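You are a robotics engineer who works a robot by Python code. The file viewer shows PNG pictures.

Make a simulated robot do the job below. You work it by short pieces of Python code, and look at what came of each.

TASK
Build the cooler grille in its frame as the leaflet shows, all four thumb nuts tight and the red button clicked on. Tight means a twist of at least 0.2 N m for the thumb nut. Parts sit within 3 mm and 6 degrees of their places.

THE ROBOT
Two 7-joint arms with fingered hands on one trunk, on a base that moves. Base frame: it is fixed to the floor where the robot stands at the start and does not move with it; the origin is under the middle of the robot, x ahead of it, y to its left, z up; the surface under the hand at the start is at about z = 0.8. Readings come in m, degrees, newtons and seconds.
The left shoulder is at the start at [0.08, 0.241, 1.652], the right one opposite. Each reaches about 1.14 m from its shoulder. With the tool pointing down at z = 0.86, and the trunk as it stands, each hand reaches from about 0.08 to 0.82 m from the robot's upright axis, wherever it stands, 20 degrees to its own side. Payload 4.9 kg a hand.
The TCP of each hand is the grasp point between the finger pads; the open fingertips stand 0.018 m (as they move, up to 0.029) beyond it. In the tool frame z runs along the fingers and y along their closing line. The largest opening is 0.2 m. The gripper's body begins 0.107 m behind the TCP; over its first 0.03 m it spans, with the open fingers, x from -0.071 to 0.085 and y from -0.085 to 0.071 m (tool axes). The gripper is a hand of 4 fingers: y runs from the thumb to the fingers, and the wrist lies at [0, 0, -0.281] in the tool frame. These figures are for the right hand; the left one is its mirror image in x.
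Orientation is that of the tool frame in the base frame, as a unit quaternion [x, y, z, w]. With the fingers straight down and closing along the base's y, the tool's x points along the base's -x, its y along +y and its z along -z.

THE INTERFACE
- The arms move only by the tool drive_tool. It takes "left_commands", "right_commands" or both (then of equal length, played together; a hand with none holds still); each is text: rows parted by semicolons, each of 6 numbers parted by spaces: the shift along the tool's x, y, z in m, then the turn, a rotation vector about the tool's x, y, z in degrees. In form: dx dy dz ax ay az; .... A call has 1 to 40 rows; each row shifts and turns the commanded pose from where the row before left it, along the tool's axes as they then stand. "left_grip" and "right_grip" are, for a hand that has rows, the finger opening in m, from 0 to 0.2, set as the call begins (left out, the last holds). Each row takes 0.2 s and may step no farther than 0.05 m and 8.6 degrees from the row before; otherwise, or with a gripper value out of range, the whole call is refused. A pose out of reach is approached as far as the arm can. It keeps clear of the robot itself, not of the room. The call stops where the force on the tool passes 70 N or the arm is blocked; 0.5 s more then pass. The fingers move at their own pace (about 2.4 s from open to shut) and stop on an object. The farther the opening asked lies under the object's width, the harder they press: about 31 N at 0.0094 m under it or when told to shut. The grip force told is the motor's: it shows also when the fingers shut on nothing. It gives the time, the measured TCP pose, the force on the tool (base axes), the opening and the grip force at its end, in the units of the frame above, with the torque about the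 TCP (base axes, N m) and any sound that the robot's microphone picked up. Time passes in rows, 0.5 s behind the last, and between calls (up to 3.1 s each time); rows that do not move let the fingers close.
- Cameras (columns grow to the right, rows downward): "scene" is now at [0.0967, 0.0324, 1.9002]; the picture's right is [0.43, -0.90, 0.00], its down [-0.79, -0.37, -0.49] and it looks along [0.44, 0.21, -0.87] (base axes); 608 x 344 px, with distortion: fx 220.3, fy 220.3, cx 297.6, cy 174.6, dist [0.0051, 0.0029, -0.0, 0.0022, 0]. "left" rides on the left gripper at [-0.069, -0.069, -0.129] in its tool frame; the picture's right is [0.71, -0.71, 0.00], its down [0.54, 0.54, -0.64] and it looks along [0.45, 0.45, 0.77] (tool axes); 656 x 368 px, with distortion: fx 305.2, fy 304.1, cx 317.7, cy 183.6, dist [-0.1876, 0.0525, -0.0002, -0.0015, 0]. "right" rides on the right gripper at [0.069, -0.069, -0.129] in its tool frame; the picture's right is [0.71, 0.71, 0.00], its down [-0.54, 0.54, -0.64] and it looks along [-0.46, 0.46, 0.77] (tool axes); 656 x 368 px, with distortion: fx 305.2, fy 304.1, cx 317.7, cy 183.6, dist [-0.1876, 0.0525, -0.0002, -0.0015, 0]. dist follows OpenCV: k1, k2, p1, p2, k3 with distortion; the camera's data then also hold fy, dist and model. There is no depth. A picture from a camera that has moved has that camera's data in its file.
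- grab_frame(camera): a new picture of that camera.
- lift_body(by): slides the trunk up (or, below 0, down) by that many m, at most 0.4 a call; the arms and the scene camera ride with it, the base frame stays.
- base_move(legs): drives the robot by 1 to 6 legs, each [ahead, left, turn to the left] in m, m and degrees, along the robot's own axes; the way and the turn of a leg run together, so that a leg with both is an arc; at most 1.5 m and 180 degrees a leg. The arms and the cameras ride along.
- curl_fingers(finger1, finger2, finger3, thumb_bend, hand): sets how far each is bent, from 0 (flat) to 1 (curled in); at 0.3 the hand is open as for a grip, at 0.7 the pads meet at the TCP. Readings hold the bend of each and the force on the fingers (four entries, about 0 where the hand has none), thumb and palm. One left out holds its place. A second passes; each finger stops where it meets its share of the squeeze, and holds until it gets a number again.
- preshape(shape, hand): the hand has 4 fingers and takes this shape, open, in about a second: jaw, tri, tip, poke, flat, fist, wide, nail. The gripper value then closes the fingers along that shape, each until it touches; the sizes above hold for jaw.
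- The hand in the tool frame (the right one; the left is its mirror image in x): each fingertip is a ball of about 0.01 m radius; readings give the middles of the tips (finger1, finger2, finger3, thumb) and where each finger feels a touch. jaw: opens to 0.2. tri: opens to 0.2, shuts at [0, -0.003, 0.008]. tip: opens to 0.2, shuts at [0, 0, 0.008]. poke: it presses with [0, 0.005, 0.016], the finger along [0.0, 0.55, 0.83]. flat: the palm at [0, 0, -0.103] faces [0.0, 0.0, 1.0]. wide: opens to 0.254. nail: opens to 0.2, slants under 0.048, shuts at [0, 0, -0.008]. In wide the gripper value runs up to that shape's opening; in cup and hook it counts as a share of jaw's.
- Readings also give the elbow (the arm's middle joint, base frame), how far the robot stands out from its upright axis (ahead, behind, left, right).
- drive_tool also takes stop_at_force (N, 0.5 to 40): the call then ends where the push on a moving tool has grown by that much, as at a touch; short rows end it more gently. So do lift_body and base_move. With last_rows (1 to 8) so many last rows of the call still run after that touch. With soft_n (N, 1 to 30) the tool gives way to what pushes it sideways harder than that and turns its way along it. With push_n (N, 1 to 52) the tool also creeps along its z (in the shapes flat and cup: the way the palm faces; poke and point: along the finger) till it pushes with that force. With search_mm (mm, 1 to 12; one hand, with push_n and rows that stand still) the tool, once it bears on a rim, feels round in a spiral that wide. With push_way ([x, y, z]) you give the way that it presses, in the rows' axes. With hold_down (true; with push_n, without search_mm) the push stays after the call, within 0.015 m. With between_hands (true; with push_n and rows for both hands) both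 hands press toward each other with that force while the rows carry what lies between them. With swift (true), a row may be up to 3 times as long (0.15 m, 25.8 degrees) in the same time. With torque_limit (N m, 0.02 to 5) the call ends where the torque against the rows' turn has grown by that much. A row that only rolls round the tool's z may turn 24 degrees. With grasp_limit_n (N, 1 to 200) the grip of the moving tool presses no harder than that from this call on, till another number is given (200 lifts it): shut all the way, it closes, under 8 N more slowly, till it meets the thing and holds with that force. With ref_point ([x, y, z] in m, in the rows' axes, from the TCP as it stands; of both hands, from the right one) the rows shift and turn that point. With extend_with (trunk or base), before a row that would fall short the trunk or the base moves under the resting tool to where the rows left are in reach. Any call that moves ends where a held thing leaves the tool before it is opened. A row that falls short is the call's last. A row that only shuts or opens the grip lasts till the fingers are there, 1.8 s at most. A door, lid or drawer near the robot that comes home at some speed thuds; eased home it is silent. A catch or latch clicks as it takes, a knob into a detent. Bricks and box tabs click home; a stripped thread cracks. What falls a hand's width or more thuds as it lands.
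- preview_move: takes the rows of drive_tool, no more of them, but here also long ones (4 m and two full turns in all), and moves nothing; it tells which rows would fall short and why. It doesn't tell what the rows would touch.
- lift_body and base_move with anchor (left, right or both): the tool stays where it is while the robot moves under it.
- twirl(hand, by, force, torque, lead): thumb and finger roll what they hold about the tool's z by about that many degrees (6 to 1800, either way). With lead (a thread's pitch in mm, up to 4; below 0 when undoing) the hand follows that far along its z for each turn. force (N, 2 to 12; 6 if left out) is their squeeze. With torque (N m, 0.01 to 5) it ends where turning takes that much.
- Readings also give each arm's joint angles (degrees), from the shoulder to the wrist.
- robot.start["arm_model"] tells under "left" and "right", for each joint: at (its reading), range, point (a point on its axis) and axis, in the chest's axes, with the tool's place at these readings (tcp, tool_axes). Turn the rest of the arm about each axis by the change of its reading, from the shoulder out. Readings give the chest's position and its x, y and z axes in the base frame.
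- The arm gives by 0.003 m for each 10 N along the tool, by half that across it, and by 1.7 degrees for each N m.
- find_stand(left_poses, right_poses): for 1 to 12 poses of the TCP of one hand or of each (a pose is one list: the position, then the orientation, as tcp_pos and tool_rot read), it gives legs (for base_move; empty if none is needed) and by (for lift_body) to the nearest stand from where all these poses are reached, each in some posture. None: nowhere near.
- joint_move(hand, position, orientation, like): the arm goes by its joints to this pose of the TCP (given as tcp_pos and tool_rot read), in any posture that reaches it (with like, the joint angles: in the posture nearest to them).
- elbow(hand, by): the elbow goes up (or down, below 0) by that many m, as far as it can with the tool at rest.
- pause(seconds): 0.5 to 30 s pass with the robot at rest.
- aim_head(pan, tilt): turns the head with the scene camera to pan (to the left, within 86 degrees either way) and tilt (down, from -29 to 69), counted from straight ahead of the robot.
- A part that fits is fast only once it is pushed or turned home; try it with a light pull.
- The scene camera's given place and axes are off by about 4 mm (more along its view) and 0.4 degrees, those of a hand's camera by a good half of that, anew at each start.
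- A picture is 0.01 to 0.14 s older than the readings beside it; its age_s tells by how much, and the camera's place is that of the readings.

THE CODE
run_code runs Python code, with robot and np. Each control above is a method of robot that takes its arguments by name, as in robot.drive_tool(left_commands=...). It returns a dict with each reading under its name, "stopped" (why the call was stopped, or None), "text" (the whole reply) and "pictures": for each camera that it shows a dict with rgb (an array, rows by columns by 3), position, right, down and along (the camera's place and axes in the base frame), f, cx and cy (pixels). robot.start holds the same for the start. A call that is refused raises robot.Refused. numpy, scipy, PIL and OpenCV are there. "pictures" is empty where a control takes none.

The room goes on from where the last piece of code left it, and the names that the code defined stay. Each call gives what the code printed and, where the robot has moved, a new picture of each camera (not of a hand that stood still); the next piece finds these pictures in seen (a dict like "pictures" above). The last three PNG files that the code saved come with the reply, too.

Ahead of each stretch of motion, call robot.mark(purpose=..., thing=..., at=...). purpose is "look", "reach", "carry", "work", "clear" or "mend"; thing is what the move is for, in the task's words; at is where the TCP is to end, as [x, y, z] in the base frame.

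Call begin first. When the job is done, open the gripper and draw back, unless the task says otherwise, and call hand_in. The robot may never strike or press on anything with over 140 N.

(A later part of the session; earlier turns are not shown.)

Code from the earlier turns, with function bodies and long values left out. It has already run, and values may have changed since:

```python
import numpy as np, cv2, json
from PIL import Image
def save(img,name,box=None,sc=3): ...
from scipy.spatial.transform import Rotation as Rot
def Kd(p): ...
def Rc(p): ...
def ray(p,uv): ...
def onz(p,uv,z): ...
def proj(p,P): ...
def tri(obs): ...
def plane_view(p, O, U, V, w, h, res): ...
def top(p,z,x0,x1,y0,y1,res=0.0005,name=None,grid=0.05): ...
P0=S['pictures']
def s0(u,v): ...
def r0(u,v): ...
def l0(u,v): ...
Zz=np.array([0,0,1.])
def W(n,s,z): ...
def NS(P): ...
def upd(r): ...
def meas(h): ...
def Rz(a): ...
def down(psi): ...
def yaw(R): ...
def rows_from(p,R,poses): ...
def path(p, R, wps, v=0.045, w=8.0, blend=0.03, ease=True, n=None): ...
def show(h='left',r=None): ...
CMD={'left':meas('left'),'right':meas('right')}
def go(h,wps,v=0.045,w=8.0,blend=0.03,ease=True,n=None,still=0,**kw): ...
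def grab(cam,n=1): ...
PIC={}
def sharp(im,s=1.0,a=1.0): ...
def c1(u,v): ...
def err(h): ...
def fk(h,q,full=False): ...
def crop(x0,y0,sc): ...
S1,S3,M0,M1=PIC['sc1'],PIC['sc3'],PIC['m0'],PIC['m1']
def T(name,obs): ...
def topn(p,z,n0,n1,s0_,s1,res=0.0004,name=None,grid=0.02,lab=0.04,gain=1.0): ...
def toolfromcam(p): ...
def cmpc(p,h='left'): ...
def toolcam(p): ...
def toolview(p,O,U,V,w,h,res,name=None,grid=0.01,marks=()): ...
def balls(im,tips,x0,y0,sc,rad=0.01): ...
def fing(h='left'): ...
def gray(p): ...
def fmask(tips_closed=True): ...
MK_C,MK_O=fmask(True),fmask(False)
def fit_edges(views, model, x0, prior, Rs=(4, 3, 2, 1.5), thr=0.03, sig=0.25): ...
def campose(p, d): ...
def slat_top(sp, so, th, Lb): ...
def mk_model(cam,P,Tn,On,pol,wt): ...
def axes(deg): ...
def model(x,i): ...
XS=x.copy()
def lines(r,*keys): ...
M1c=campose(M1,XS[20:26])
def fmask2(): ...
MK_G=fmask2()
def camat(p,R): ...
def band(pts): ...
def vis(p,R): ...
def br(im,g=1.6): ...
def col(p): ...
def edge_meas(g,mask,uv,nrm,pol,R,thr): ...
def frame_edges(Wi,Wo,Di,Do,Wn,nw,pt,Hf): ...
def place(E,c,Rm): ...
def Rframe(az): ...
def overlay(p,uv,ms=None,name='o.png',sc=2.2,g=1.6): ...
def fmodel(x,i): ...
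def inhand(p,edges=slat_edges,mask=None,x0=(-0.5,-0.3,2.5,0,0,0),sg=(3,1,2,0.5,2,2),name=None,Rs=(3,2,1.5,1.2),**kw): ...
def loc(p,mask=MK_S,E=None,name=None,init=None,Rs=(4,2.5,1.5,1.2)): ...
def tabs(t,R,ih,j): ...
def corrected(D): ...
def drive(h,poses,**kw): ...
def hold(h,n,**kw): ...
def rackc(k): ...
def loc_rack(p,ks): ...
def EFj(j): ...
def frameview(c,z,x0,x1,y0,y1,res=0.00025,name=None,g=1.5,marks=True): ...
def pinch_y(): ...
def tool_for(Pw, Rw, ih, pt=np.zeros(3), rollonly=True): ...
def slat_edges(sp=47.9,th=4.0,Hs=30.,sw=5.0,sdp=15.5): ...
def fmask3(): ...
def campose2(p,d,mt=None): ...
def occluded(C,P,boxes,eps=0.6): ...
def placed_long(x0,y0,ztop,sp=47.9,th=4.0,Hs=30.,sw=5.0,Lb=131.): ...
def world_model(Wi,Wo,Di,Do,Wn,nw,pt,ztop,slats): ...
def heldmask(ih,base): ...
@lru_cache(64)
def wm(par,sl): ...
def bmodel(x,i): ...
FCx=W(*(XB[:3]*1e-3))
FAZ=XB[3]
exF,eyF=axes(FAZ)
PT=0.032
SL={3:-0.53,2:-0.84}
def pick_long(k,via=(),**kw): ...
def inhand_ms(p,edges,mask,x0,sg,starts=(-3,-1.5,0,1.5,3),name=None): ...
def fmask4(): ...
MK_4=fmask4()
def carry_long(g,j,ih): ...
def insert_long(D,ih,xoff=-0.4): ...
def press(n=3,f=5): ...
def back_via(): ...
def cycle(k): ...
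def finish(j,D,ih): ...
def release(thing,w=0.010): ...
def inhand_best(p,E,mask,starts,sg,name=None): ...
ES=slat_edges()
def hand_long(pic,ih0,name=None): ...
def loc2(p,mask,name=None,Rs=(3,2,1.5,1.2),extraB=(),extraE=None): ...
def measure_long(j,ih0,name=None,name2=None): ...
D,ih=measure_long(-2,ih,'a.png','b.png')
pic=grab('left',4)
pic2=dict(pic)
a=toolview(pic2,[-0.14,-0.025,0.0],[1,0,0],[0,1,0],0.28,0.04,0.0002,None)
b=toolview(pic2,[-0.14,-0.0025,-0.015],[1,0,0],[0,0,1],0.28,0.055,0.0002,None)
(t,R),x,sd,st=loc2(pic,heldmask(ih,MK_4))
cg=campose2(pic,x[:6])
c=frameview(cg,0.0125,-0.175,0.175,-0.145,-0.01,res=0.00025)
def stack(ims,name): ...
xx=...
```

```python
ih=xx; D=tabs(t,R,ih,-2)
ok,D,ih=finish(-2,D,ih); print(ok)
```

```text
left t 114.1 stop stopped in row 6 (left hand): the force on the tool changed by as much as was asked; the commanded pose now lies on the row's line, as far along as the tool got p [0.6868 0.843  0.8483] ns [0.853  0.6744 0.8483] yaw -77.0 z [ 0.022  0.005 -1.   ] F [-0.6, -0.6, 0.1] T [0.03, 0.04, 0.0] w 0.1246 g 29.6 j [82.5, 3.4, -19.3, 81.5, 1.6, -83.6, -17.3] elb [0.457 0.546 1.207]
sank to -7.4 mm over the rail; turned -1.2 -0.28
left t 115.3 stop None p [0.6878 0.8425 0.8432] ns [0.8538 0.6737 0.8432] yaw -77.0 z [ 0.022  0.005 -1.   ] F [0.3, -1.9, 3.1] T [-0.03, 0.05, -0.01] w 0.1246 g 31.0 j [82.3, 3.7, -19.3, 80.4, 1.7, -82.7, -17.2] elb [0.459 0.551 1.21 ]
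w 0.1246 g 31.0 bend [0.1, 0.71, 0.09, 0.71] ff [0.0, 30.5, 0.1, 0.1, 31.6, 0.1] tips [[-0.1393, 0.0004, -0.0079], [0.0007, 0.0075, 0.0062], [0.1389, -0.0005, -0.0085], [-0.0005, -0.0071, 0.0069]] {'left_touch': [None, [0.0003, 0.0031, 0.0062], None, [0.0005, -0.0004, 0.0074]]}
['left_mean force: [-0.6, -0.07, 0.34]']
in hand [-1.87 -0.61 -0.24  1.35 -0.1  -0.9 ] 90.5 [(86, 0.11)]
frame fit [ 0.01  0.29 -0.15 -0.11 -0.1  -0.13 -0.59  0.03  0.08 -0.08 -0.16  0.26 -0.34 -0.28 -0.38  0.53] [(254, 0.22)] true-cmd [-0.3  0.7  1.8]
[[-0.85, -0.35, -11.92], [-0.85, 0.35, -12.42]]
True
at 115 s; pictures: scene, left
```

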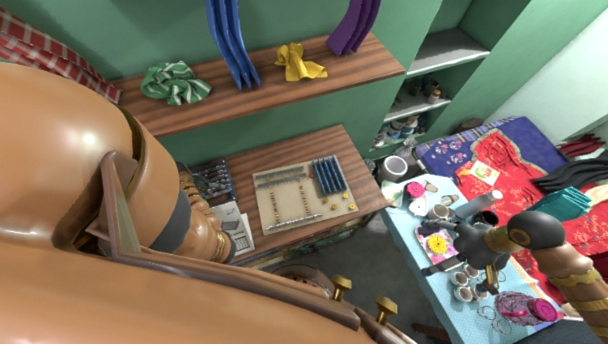

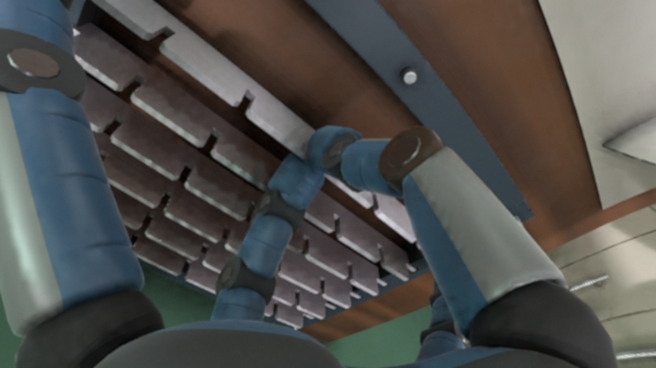

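```python
GREL=np.array([-2.2,-0.5,-1.3])*1e-3
release('long slat 6'); D,ih=cycle(6)
```

```text
w 0.0102 g 0.1 bend [0.0, 0.69, 0.0, 0.68] ff [0.0, 0.1, 0.0, 0.0, 0.0, 0.0] tips [[-0.1454, -0.0007, -0.0136], [-0.0001, 0.0143, 0.0084], [0.1453, -0.0002, -0.0127], [0.0005, -0.015, 0.0085]] {}
w 0.0102 g 0.0 bend [0.0, 0.69, 0.0, 0.68] ff [0.0, 0.0, 0.0, 0.0, 0.0, 0.0] tips [[-0.146, -0.0004, -0.0132], [-0.0001, 0.0143, 0.0084], [0.1456, -0.0005, -0.013], [0.0005, -0.015, 0.0085]] {}
rack fit [0.34 0.81 0.28 0.02 0.   0.17] [(43, 0.11)] true-cmd [0.9 0.6 0.2] 0.28
left t 125.6 stop None p [0.5018 0.3842 0.8418] ns [0.5731 0.2665 0.8418] yaw -83.4 z [ 0.004  0.002 -1.   ] F [3.1, -0.1, 1.9] T [-0.04, -0.06, 0.01] w 0.0009 g 29.8 j [14.6, -19.1, -16.4, 100.7, -5.5, -82.0, 41.1] elb [0.298 0.568 1.215]
w 0.0009 g 29.8 bend [0.12, 0.72, 0.12, 0.72] ff [3.8, 20.3, 3.3, 0.0, 81.1, 0.0] tips [[-0.1359, 0.0004, -0.0055], [0.0004, 0.006, 0.0062], [0.1357, -0.0006, -0.0057], [0.0009, -0.0061, 0.0062]] {'left_touch': [[-0.1298, -0.0008, 0.001], [0.0003, -0.0001, 0.0058], [0.1311, -0.0035, -0.0009], [0.0007, -0.004, 0.0036]]}
w 0.1273 g 42.4 bend [0.0, 0.72, 0.02, 0.72] ff [0.0, 0.0, 0.1, 0.0, 84.0, 0.0] tips [[-0.1409, 0.0004, -0.009], [-0.0004, 0.0055, 0.0049], [0.1402, -0.0001, -0.0092], [0.0004, -0.0054, 0.0052]] {'left_touch': [None, None, None, [-0.0001, -0.0038, 0.0036]]}
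in hand [-0.43  0.13  0.35 -3.35  0.94 -0.5 ] [(43, 0.18)]
left t 131.2 stop None p [0.6535 0.8348 0.8667] ns [0.8187 0.6736 0.8667] yaw -75.8 z [-0.054 -0.011 -0.998] F [-0.1, -0.8, -0.6] T [0.04, 0.0, -0.02] w 0.1255 g 45.6 j [42.8, 1.3, 22.4, 86.3, -1.5, -90.5, -18.1] elb [0.449 0.535 1.205]
w 0.1255 g 45.6 bend [0.0, 0.72, 0.02, 0.72] ff [0.0, 0.0, 0.0, 0.0, 91.6, 0.0] tips [[-0.1402, 0.0004, -0.0079], [0.0005, 0.0049, 0.0054], [0.1402, -0.0001, -0.0092], [0.0004, -0.0054, 0.0052]] {'left_touch': [None, None, None, [0.0009, -0.0045, 0.0053]]}
Traceback (most recent call last):
  File "code57", line 3, in <module>
    release('long slat 6'); D,ih=cycle(6)
                                 ~~~~~^^^
  File "code50", line 15, in cycle
    carry_long(g,j,ih); return measure_long(j,ih,'a.png')
    ~~~~~~~~~~^^^^^^^^
  File "code47", line 26, in carry_long
    assert min(last['left_finger forces'][1],last['left_finger forces'][4])>5,'lost'
           ^^^^^^^^^^^^^^^^^^^^^^^^^^^^^^^^^^^^^^^^^^^^^^^^^^^^^^^^^^^^^^^^^^
AssertionError: lost
at 131 s; pictures: scene, left
```

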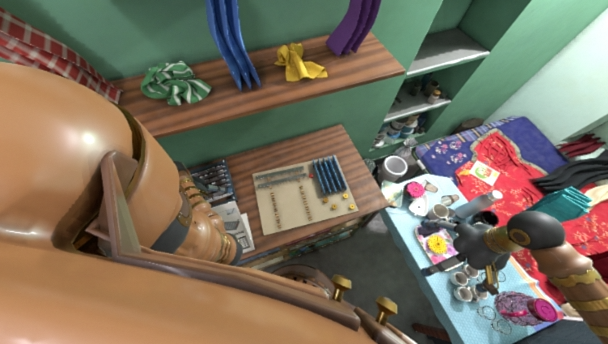

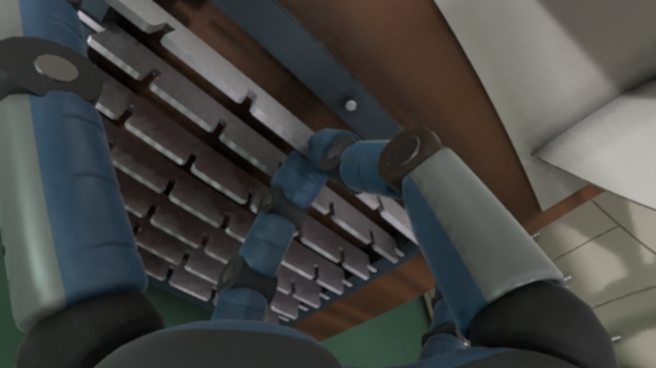

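```python
pic=grab('left',4); pic2=dict(pic); pic2['rgb']=br(pic['rgb'],1.3)
save(sharp(pic2['rgb']),'b.png',(230,80,440,260),6)
xx,sc,st=inhand_best(pic,ES,MK_4,[(dx,y,z,ro,0,0) for dx in (-2,1) for y in (-4,-2) for z in (-2,) for ro in (-5,-10,-15)],(3,2,3,3,3,3),name='a.png'); print(xx.round(2),sc,st)
```

```text
[-2.17 -5.22 -3.97 -6.93  0.3  -0.61] 91.0 [(84, 0.13)]
at 131 s; pictures: b.png, a.png
```

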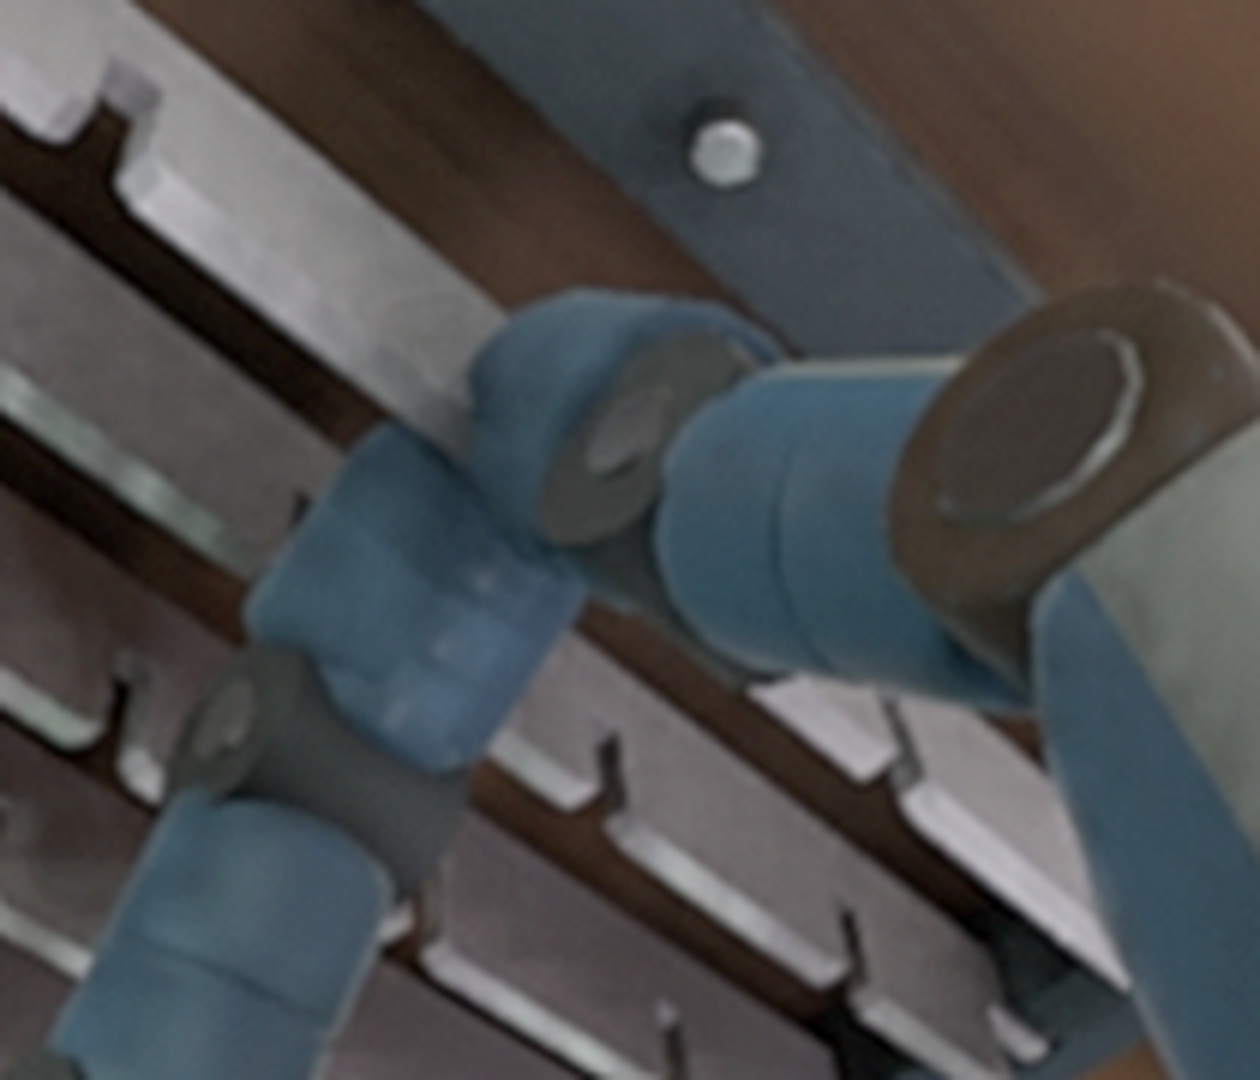

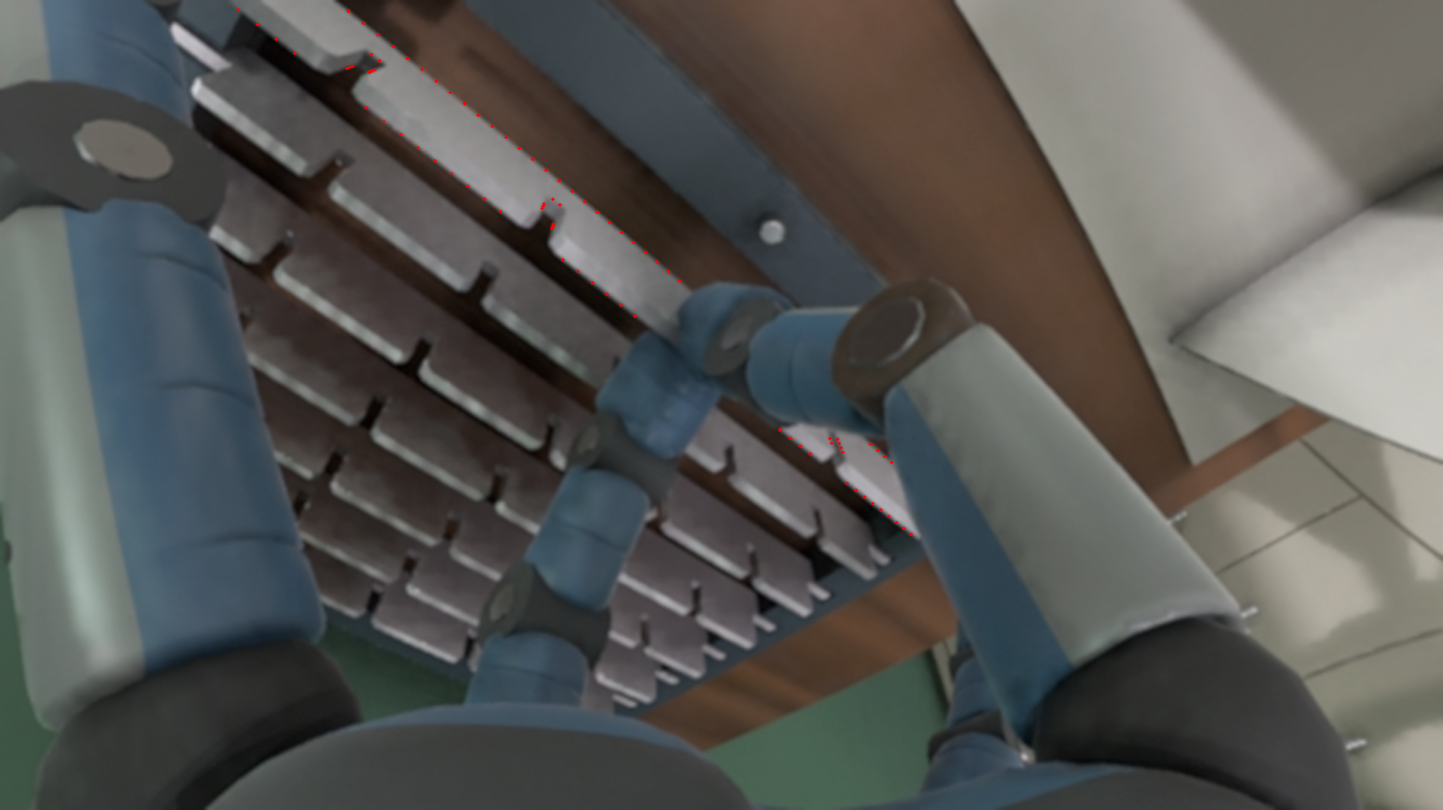

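```python
ih=xx
(t,R),x,sd,st=loc2(pic,heldmask(ih,MK_4)); print(x.round(2),st); D=tabs(t,R,ih,-3); print(D.round(2))
def align(t,R,ih,Pw,Rw,pt):
    # new commanded pose that brings the held part's point pt to Pw with axes Rw; t,R = the hand as located in the picture
    Q=Rot.from_rotvec(ih[3:6],degrees=True).as_matrix(); Rn=Rw@Q.T; tn=Pw-Rn@(ih[:3]*1e-3+Q@pt)
    p,Rc_=CMD['left']; return p+(tn-t),Rn@R.T@Rc_
p,Rn=align(t,R,ih,FCx+eyF*(-3*PT)-exF*0.0005+Zz*0.008,down(FAZ-90),np.array([0,0,0.030])); print(NS(p),Rn[:,2])
robot.mark(purpose='carry',thing='long slat 7',at=list(p-Zz*0.02))
r=go('left',[(p,Rn)],n=3); show(); fing()
pic=grab('left',3)
ih,sc,st=inhand_best(pic,ES,MK_4,[ih],(3,2,3,3,3,3)); print(ih.round(2),sc,st)
(t,R),x,sd,st=loc2(pic,heldmask(ih,MK_4)); print(x.round(2),st); D=tabs(t,R,ih,-3); print(D.round(2))
if np.abs(D[:,:2]).max()<3:
    s=insert_long(D,ih); fing()
```

```text
[-1.13  0.02  0.81 -0.09 -0.13 -0.03  0.23 -0.27  0.02  0.02 -0.07 -0.02  0.35  0.3  -0.32 -0.42 -0.36  0.24] [(296, 0.16)]
[[-2.46 -3.33 14.69]
 [-2.49 -6.63 16.78]]
[0.82641779 0.67521909 0.85980515] [-0.11538596 -0.03630795 -0.99265695]
left t 132.0 stop None p [0.6605 0.8371 0.8576] ns [0.826  0.6743 0.8576] yaw -76.3 z [-0.115 -0.039 -0.993] F [0.2, 0.3, -1.3] T [0.0, -0.02, 0.02] w 0.1255 g 45.6 j [43.7, 5.2, 23.0, 80.6, -3.8, -92.2, -19.8] elb [0.474 0.535 1.211]
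w 0.1255 g 45.6 bend [0.0, 0.72, 0.02, 0.72] ff [0.1, 0.0, 0.0, 0.0, 91.7, 0.0] tips [[-0.1402, 0.0004, -0.0079], [0.0005, 0.0049, 0.0054], [0.1402, -0.0001, -0.0092], [0.0004, -0.0054, 0.0052]] {'left_touch': [None, None, None, [-0.0001, -0.0034, 0.0045]]}
[-2.16 -5.24 -4.03 -6.96  0.09 -0.58] 90.6 [(84, 0.15)]
[-1.87  0.21 -0.47 -0.03 -0.15  0.09  0.31 -0.43  0.22 -0.06 -0.11 -0.12  0.43  0.37 -0.27 -0.36 -0.38  0.21] [(304, 0.18)]
[[-0.15  1.35  7.9 ]
 [-0.16  0.36  6.34]]
left t 133.7 stop stopped in row 5 (left hand): the force on the tool changed by as much as was asked; the commanded pose now lies on the row's line, as far along as the tool got p [0.6592 0.8361 0.8415] ns [0.8245 0.6736 0.8415] yaw -76.5 z [-0.115 -0.029 -0.993] F [0.2, 0.0, 0.2] T [-0.04, -0.04, 0.0] w 0.1255 g 47.1 j [43.6, 5.4, 22.9, 78.0, -4.2, -89.5, -19.7] elb [0.48  0.533 1.211]
sank to -11.2 mm over the rail; turned -0.2 -0.25
w 0.1255 g 47.1 bend [0.0, 0.72, 0.02, 0.72] ff [0.0, 0.3, 0.1, 0.1, 94.0, 0.1] tips [[-0.1402, 0.0004, -0.0079], [0.0005, 0.0049, 0.0054], [0.1402, -0.0001, -0.0092], [0.0004, -0.0054, 0.0052]] {'left_touch': [None, None, None, [-0.0003, -0.0048, 0.0053]]}
at 134 s; pictures: scene, left
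```

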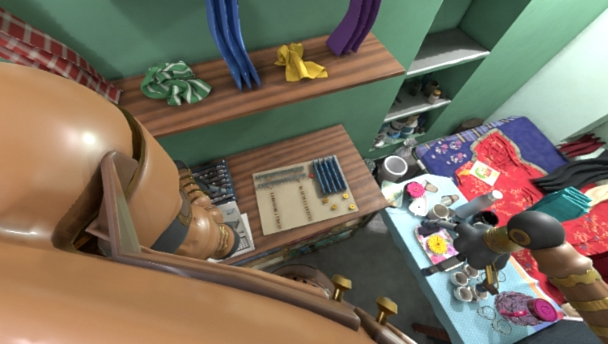

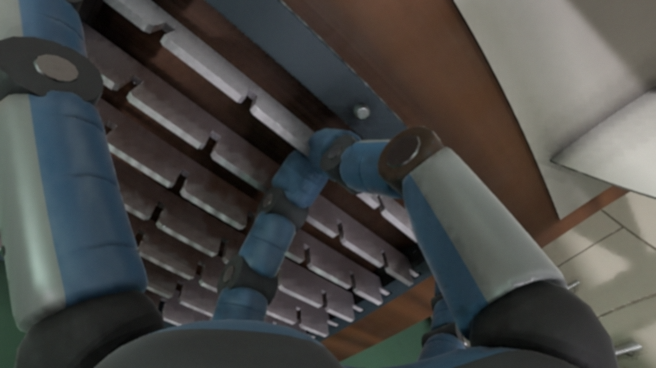

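```python
robot.mark(purpose='mend',thing='thumb caught in the slot of long slat 7',at=list(CMD['left'][0]))
r=upd(robot.curl_fingers(finger2=0.70,thumb_bend=0.70,hand='left')); show(); fing(); lines(r)
pic=grab('left',2)
ih2,sc,st=inhand_best(pic,ES,MK_4,[ih,ih+[0,-2,0,-2,0,0]],(3,2,3,3,3,3)); print(ih2.round(2),sc,st)
(t,R),x,sd,st=loc2(pic,heldmask(ih2,MK_4)); print(x.round(2),st); D=tabs(t,R,ih2,-3); print(D.round(2))
```

```text
left t 135.0 stop None p [0.6599 0.8367 0.8443] ns [0.8254 0.674  0.8443] yaw -76.5 z [-0.109 -0.026 -0.994] F [-2.1, -1.8, 6.2] T [0.08, -0.22, 0.06] w 0.1255 g 50.8 j [43.5, 5.2, 22.9, 78.6, -4.0, -89.5, -19.6] elb [0.476 0.532 1.21 ]
w 0.1255 g 50.8 bend [0.0, 0.7, 0.02, 0.69] ff [0.0, 11.1, 0.0, 0.0, 90.1, 0.0] tips [[-0.1402, 0.0004, -0.0079], [-0.0003, 0.0102, 0.0077], [0.1402, -0.0001, -0.0092], [-0.0002, -0.0077, 0.0058]] {'left_touch': [None, [-0.0007, 0.0269, 0.0005], None, [0.0004, -0.0057, 0.0029]]}
[]
[ -2.28  -7.43  -3.71 -10.95   1.8   -0.88] 86.3 [(81, 0.11)]
[-0.96  0.57  0.5   0.02 -0.03  0.06 -0.06 -0.48  0.3  -0.12  0.2  -0.31  1.8   0.21 -0.46 -0.7  -0.76  0.2 ] [(250, 0.17)]
[[ -0.05   0.87 -12.36]
 [ -0.21  -0.32  -2.99]]
at 135 s; pictures: scene
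```

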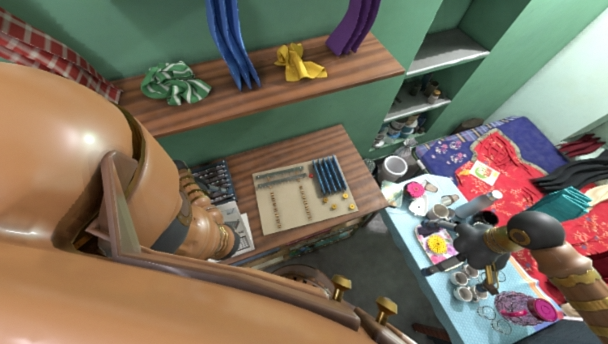

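```python
r=upd(robot.curl_fingers(finger2=0.725,thumb_bend=0.72,hand='left')); show(); fing()
press(4,12)
def state7(ih):
    pic=grab('left',2)
    ih2,sc,st=inhand_best(pic,ES,MK_4,[ih,ih+[0,-2,0,-2,0,0],ih+[0,2,0,2,0,0],ih+[0,4,0,4,0,0]],(3,2,3,3,3,3)); print(ih2.round(2),sc,st)
    (t,R),x,sd,st=loc2(pic,heldmask(ih2,MK_4)); print(x.round(2),st); D=tabs(t,R,ih2,-3); print(D.round(2).tolist(),'lean',np.degrees((R@Rot.from_rotvec(ih2[3:],degrees=True).as_matrix()[:,2])@eyF).round(1))
    return ih2,D
ih2,D=state7(ih)
```

```text
left t 136.3 stop None p [0.6603 0.8366 0.8433] ns [0.8257 0.6739 0.8433] yaw -76.7 z [-0.115 -0.029 -0.993] F [-0.8, -0.2, 2.9] T [0.04, -0.12, 0.02] w 0.1254 g 48.0 j [43.6, 5.3, 22.9, 78.3, -4.1, -89.5, -19.7] elb [0.479 0.532 1.212]
w 0.1254 g 48.0 bend [0.0, 0.71, 0.02, 0.68] ff [0.0, 0.1, 0.0, 0.0, 95.4, 0.0] tips [[-0.1402, 0.0004, -0.0079], [0.0, 0.0069, 0.005], [0.1402, -0.0001, -0.0092], [-0.0002, -0.0075, 0.0041]] {'left_touch': [None, None, None, [0.0003, -0.0068, 0.0022]]}
left t 137.7 stop None p [0.66   0.8366 0.8413] ns [0.8254 0.6739 0.8413] yaw -76.7 z [-0.106 -0.028 -0.994] F [-4.7, -1.1, 12.2] T [0.08, -0.34, 0.01] w 0.1255 g 50.8 j [43.5, 5.2, 22.9, 78.2, -4.0, -89.0, -19.7] elb [0.477 0.534 1.21 ]
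w 0.1255 g 50.8 bend [0.0, 0.71, 0.02, 0.72] ff [0.0, 0.1, 0.0, 0.1, 100.0, 0.0] tips [[-0.1402, 0.0004, -0.0079], [0.0009, 0.008, 0.0062], [0.1402, -0.0001, -0.0092], [0.0001, -0.0068, 0.0062]] {'left_touch': [None, None, None, [0.0001, -0.0039, 0.0037]]}
['left_mean force: [-2.68, -0.41, 8.84]']
[-2.03 -4.97 -2.49 -8.11  0.07 -0.65] 85.6 [(80, 0.12)]
[-1.51  0.79  0.5  -0.09 -0.45 -0.19 -0.2  -0.58  0.09  0.11  0.2  -0.81  1.62  0.15 -0.11  0.08  0.29  0.47] [(244, 0.14)]
[[-0.57, -0.61, -10.86], [-0.57, 0.2, -10.93]] lean 2.0
at 138 s; pictures: scene
```

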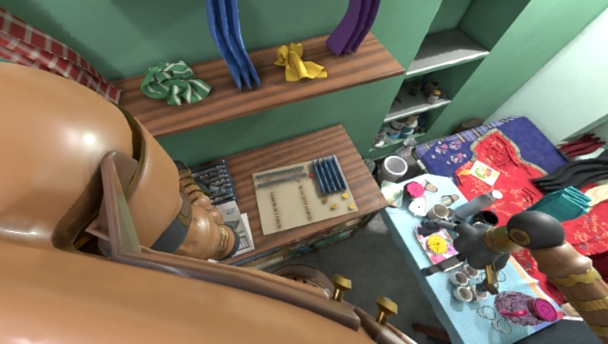

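```python
def about(pose,pt_tool,rv_world):
    p,R=pose; Q=Rot.from_rotvec(rv_world,degrees=True).as_matrix(); c=p+R@np.array(pt_tool); return c+Q@(p-c),Q@R
BALL=[0,-0.0055,0.005]
p,R=CMD['left']; print(NS(p))
tp=about((p,R),BALL,-exF*8.0); print(tp[1][:,2]@eyF)
if tp[1][:,2]@eyF<R[:,2]@eyF: tp=about((p,R),BALL,exF*8.0)
print(tp[1][:,2]@eyF)
r=go('left',[(tp[0]-Zz*0.001,tp[1])],n=4,still=1); show(); fing()
ih2,D=state7(ih2+[0,0,0,4,0,0])
```

```text
[0.82557879 0.67481898 0.83764   ]
0.01854268541172734
0.01854268541172734
left t 139.4 stop None p [0.6587 0.8353 0.839 ] ns [0.8239 0.6729 0.839 ] yaw -76.7 z [ 0.017 -0.001 -1.   ] F [1.8, 1.7, 2.9] T [0.07, -0.07, 0.0] w 0.1255 g 47.8 j [42.9, 0.2, 22.8, 83.6, 0.5, -82.8, -19.5] elb [0.439 0.54  1.202]
w 0.1255 g 47.8 bend [0.0, 0.71, 0.02, 0.69] ff [0.0, 0.1, 0.1, 0.0, 94.4, 0.1] tips [[-0.1402, 0.0004, -0.0079], [-0.0001, 0.0093, 0.0069], [0.1402, -0.0001, -0.0092], [-0.0002, -0.0079, 0.0045]] {'left_touch': [None, None, None, [0.0, -0.0055, 0.0045]]}
[-2.14 -5.41 -3.89 -2.87  0.34 -0.74] 86.7 [(79, 0.13)]
[-0.86  0.98  0.38 -0.02 -0.32 -0.14 -0.2  -0.47  0.06  0.05  0.15 -0.05  1.68  0.51  0.05  0.18  0.64  1.84] [(252, 0.21)]
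[[-0.56, 0.2, -12.53], [-0.56, 0.53, -11.81]] lean 4.0
at 139 s; pictures: scene, left
```

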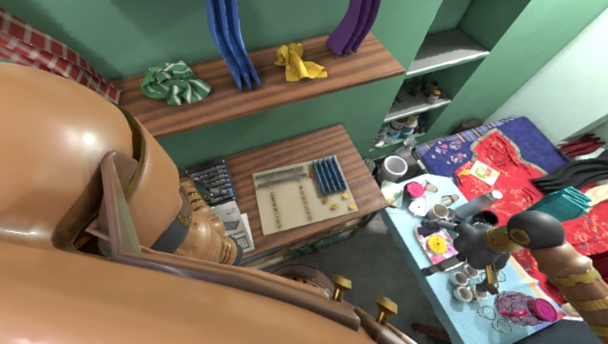

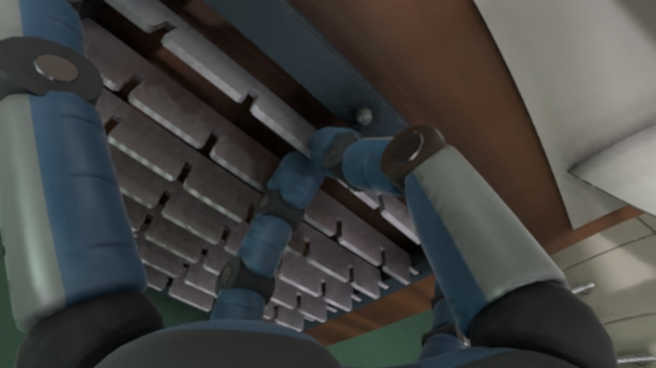

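```python
p,R=CMD['left']
r=go('left',[(p-Zz*0.003,R)],n=1); show(); fing()
r=upd(robot.curl_fingers(thumb_bend=0.665,hand='left')); show(); fing(); lines(r)
ih2,D=state7(ih2+[0,-2,0,-2,0,0])
```

```text
left t 140.1 stop None p [0.6579 0.8371 0.8394] ns [0.8235 0.6749 0.8394] yaw -76.6 z [ 0.022  0.005 -1.   ] F [-4.8, -0.3, 12.7] T [0.06, -0.13, -0.02] w 0.1255 g 50.1 j [42.8, 0.0, 22.8, 83.5, 0.6, -82.4, -19.5] elb [0.438 0.536 1.206]
w 0.1255 g 50.1 bend [0.0, 0.7, 0.02, 0.7] ff [0.1, 0.1, 0.0, 0.0, 101.0, 0.0] tips [[-0.1402, 0.0004, -0.0079], [0.0005, 0.0102, 0.0083], [0.1402, -0.0001, -0.0092], [0.0004, -0.0044, 0.0053]] {'left_touch': [None, None, None, [0.0003, -0.0031, 0.0047]]}
left t 141.5 stop None p [0.6584 0.8367 0.8378] ns [0.8239 0.6744 0.8378] yaw -76.6 z [ 0.022  0.005 -1.   ] F [-2.7, -0.1, 10.8] T [-0.02, -0.07, -0.02] w 0.1256 g 48.6 j [42.8, 0.0, 22.8, 83.5, 0.6, -82.3, -19.5] elb [0.438 0.536 1.206]
w 0.1256 g 48.6 bend [0.0, 0.7, 0.02, 0.71] ff [0.1, 0.0, 0.0, 0.0, 97.4, 0.0] tips [[-0.1402, 0.0004, -0.0079], [0.0007, 0.0092, 0.0069], [0.1402, -0.0001, -0.0092], [0.0004, -0.005, 0.0057]] {'left_touch': [None, None, None, [-0.0004, -0.0045, 0.0044]]}
[]
[-2.09 -5.23 -4.76 -2.54  0.13 -0.69] 88.7 [(81, 0.1)]
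[ 0.59 -0.83 -0.27 -0.08 -0.28 -0.13 -0.26 -0.31  0.1   0.14  0.02 -0.02  1.67  0.51 -0.03  0.01  0.4   1.48] [(254, 0.19)]
[[-0.57, 0.13, -12.2], [-0.57, 0.48, -11.92]] lean 3.9
at 141 s; pictures: scene
```

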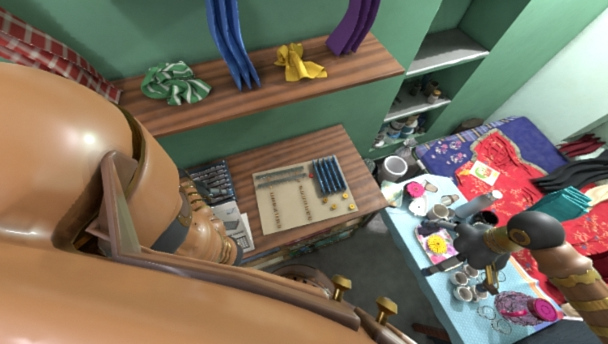

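```python
r=upd(robot.curl_fingers(thumb_bend=0.61,hand='left')); show(); fing(); lines(r)
ih2,D=state7(ih2+[0,-2,0,-2,0,0])
```

```text
left t 142.8 stop None p [0.6594 0.837  0.8393] ns [0.8249 0.6744 0.8393] yaw -76.8 z [ 0.023  0.007 -1.   ] F [-0.2, 1.6, 14.2] T [-0.06, 0.23, -0.08] w 0.1272 g 8.5 j [42.9, 0.3, 22.8, 83.4, 0.5, -82.4, -19.5] elb [0.437 0.537 1.205]
w 0.1272 g 8.5 bend [0.0, 0.71, 0.02, 0.61] ff [0.0, 5.7, 0.1, 0.0, 12.2, 0.0] tips [[-0.1402, 0.0004, -0.0079], [-0.0006, 0.0082, 0.0066], [0.1402, -0.0001, -0.0092], [0.0001, -0.0248, 0.0032]] {'left_touch': [None, [-0.0003, 0.0279, -0.0004], None, [-0.0011, -0.0317, 0.009]]}
[]
[-2.05 -4.75 -4.42  1.54  0.06 -0.74] 83.5 [(78, 0.13)]
[-0.14  0.78  0.22 -0.05 -0.42 -0.13 -0.2  -0.5   0.06 -0.    0.17 -0.13  1.7   0.49  0.03  0.03  0.47  1.72] [(256, 0.2)]
[[0.04, -0.02, -12.25], [0.04, 0.45, -12.04]] lean -0.0
at 143 s; pictures: scene
```

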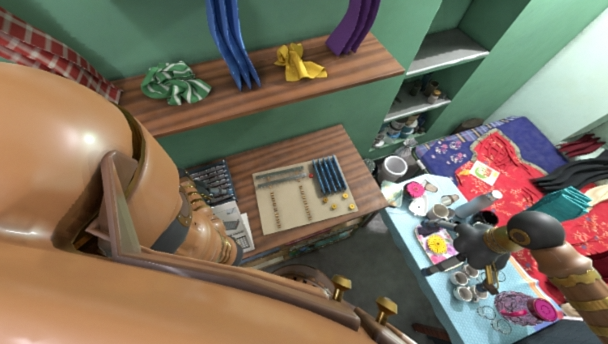

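```python
SL[-3]=0.0
p,R=CMD['left']; robot.mark(purpose='clear',thing='long slat 7',at=list(np.r_[p[:2],0.89]))
r=go('left',[(np.r_[p[:2],0.89],R),(W(0.87,0.56,0.935),down(-105))],blend=0.02); show(); fing()
PIC['k1']=K1=grab('left',3)
m_=np.zeros((368,656),np.uint8); cv2.fillPoly(m_,[np.array([(330,100),(460,95),(600,280),(620,368),(400,368),(400,200),(330,170)],np.int32)],1)
(t,R),x,sd,st=loc2(K1,MK_G|MK_C|(m_>0),'a.png'); print(x.round(2),st,(NS(t-CMD['left'][0])*1e3).round(1))
cg=campose2(K1,x[:6]); frameview(cg,0.0175,-0.17,0.17,-0.145,0.145,res=0.0003,name='b.png');
```

```text
left t 144.7 stop None p [0.7261 0.7337 0.9349] ns [0.8677 0.5592 0.9349] yaw -105.1 z [ 0.003 -0.    -1.   ] F [0.2, 0.1, 0.2] T [-0.04, -0.02, -0.01] w 0.1443 g 0.1 j [35.0, 1.9, 15.8, 95.1, -0.4, -96.7, -32.9] elb [0.452 0.52  1.207]
w 0.1443 g 0.1 bend [0.0, 0.72, 0.01, 0.61] ff [0.0, 0.1, 0.0, 0.0, 0.0, 0.0] tips [[-0.1531, 0.0001, -0.0199], [-0.0005, 0.0048, 0.0049], [0.1395, 0.0004, -0.0097], [0.0001, -0.0332, 0.0078]] {}
[ 0.89 -0.41 -0.01 -0.34  0.03 -0.01  0.14 -1.41  0.   -0.   -0.   -0.05  0.14  0.51 -0.06  0.46  0.46 -0.1  -0.39  0.18] [(295, 0.27)] [-0.6  0.1  0.8]
at 145 s; pictures: scene, left, a.png, b.png
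```

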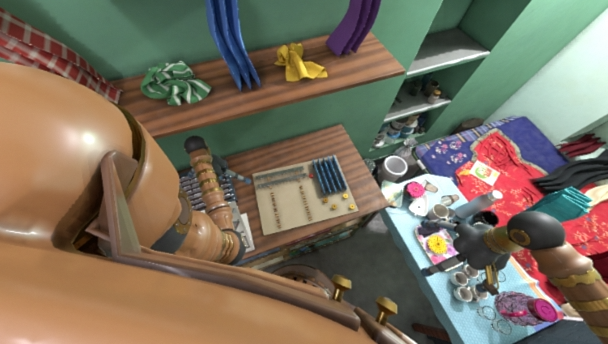

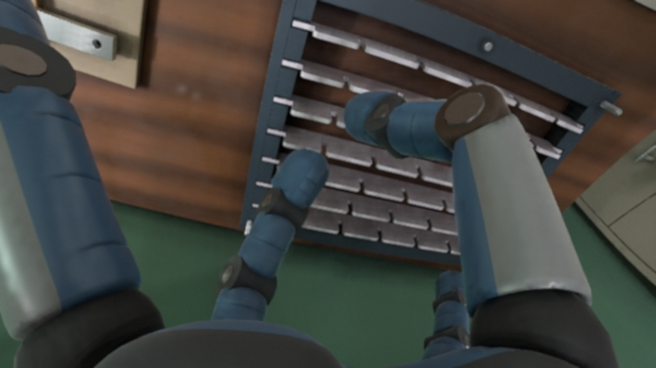

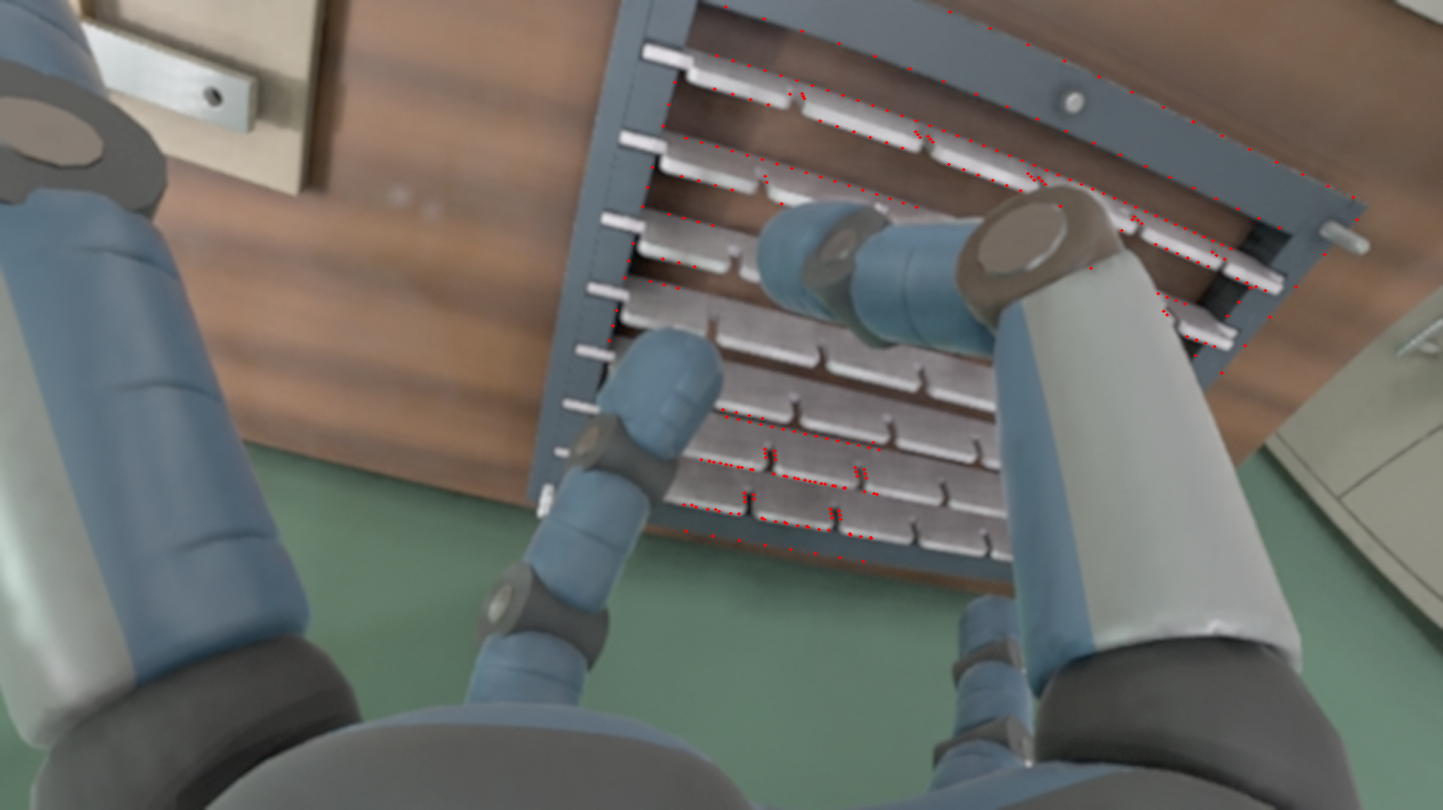

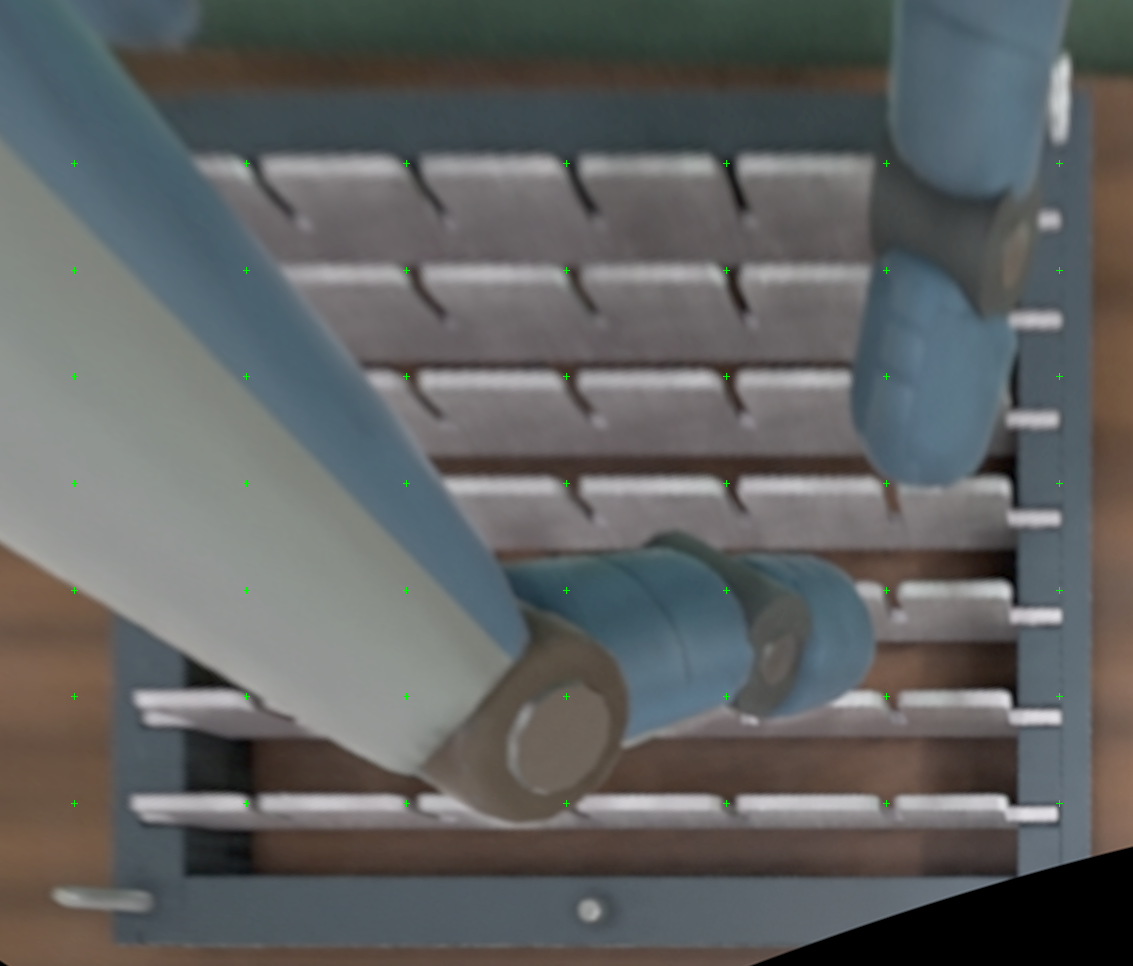

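```python
a=topn(P0['right'],0.8425,0.62,0.93,-0.10,0.12,0.0004,gain=1.3)
b=topn(campose(M0,XS[20:26]*0+np.array([-1.3,2.8,0.4,-0.14,0.22,0.08])),0.8425,0.62,0.93,-0.10,0.12,0.0004,gain=1.3)
c=topn(M1c,0.8425,0.62,0.93,-0.10,0.12,0.0004,gain=1.3)
Image.fromarray(np.hstack([a,b,c])).save('a.png')
```

```text
at 145 s; pictures: a.png
```

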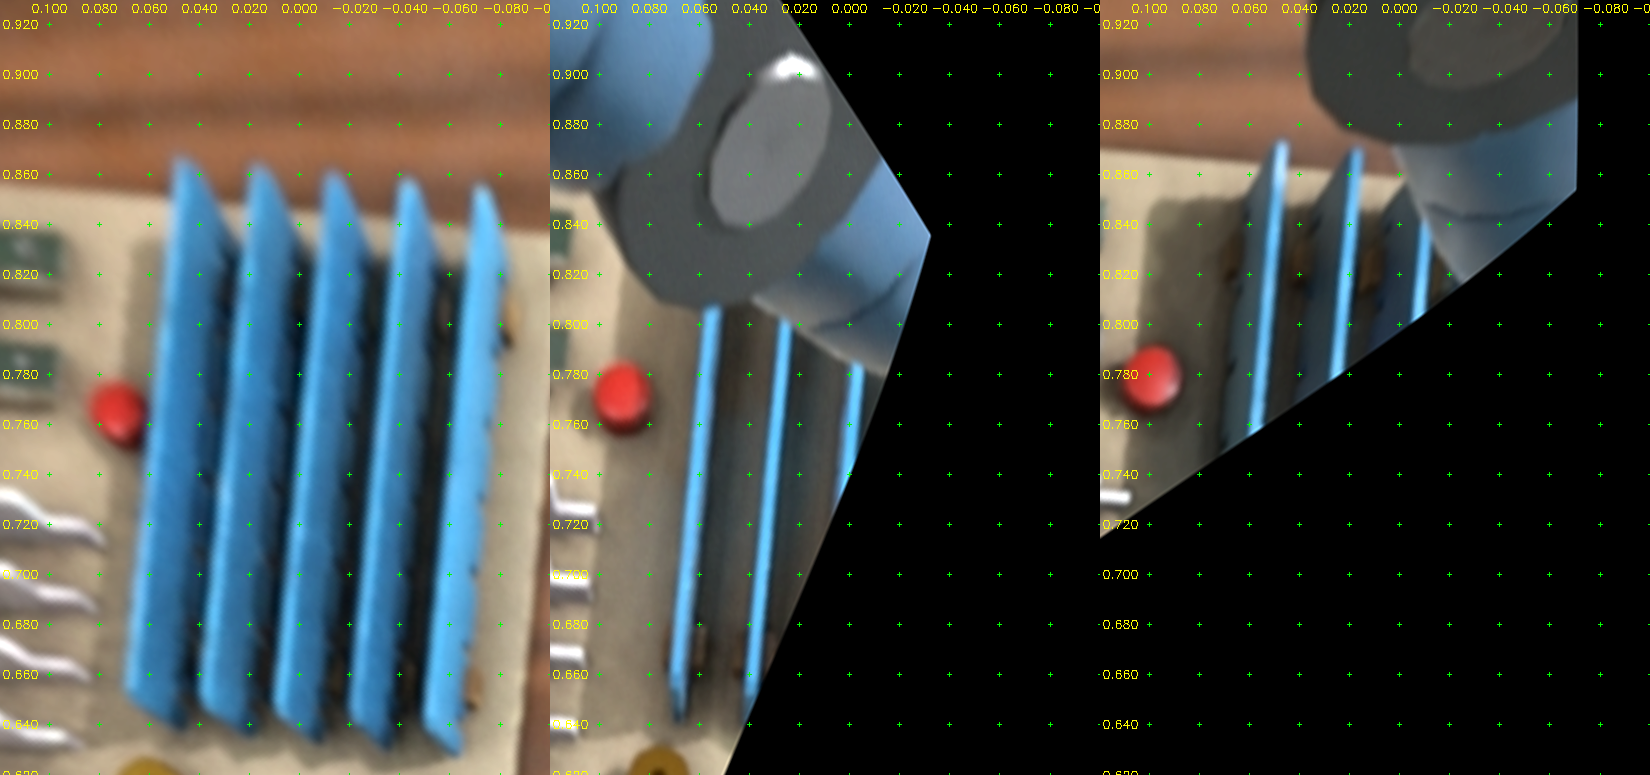

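```python
PSI_B=XS[5]-180; Rb=down(PSI_B)
robot.mark(purpose='reach',thing='blue cross slat 1',at=list(W(0.763,0.0575,0.846)))
r=go('left',[(W(0.763,0.0595,0.935),Rb)],left_grip=0.010); show(); fing()
PIC['b0']=B0=grab('left',3)
r=upd(robot.lift_body(by=-0.045)); show(); fing(); print(r['chest position'])
CMD['left']=(CMD['left'][0]-Zz*0.045,CMD['left'][1]); CMD['right']=meas('right'); print(err('left'))
PIC['b1']=B1=grab('left',3)
z6=np.zeros(6)
a=topn(campose2(B0,z6),0.8425,0.62,0.90,-0.09,0.11,0.0003,gain=1.3); b=topn(campose2(B1,z6),0.8425,0.62,0.90,-0.09,0.11,0.0003,gain=1.3)
Image.fromarray(np.hstack([a,b])).save('a.png'); save(br(B1['rgb'],1.2),'b.png',None,2.2)
```

```text
left t 148.4 stop None p [0.7301 0.2218 0.9373] ns [0.7608 0.0585 0.9373] yaw -173.1 z [ 0.002  0.    -1.   ] F [-0.4, 0.1, 0.1] T [0.02, -0.02, 0.03] w 0.0094 g 0.1 j [2.8, 17.3, -12.4, 76.1, 3.7, -92.8, -41.0] elb [0.516 0.401 1.237]
w 0.0094 g 0.1 bend [0.0, 0.68, 0.0, 0.68] ff [0.0, 0.1, 0.0, 0.0, 0.0, 0.1] tips [[-0.1466, 0.0002, -0.0141], [0.0001, 0.0145, 0.0078], [0.1456, -0.0006, -0.0128], [0.0, -0.0143, 0.0079]] {}
left t 149.6 stop None p [0.7291 0.2232 0.8909] ns [0.7601 0.0601 0.8909] yaw -173.1 z [ 0.002  0.    -1.   ] F [-0.6, 0.2, -0.1] T [-0.01, -0.02, -0.01] w 0.0094 g 0.1 j [4.1, 17.3, -14.1, 76.3, 4.1, -92.8, -40.6] elb [0.521 0.4   1.196]
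w 0.0094 g 0.1 bend [0.0, 0.68, 0.0, 0.68] ff [0.0, 0.0, 0.0, 0.0, 0.0, 0.0] tips [[-0.1466, 0.0002, -0.0141], [0.0001, 0.0145, 0.0078], [0.1456, -0.0006, -0.0128], [0.0, -0.0143, 0.0079]] {}
[0.0795, 0.4316, 1.609]
(array([-2.9, -0. ,  0.9]), array([ 0.01, -0.11, -0.2 ]))
at 150 s; pictures: scene, right, left, a.png, b.png
```

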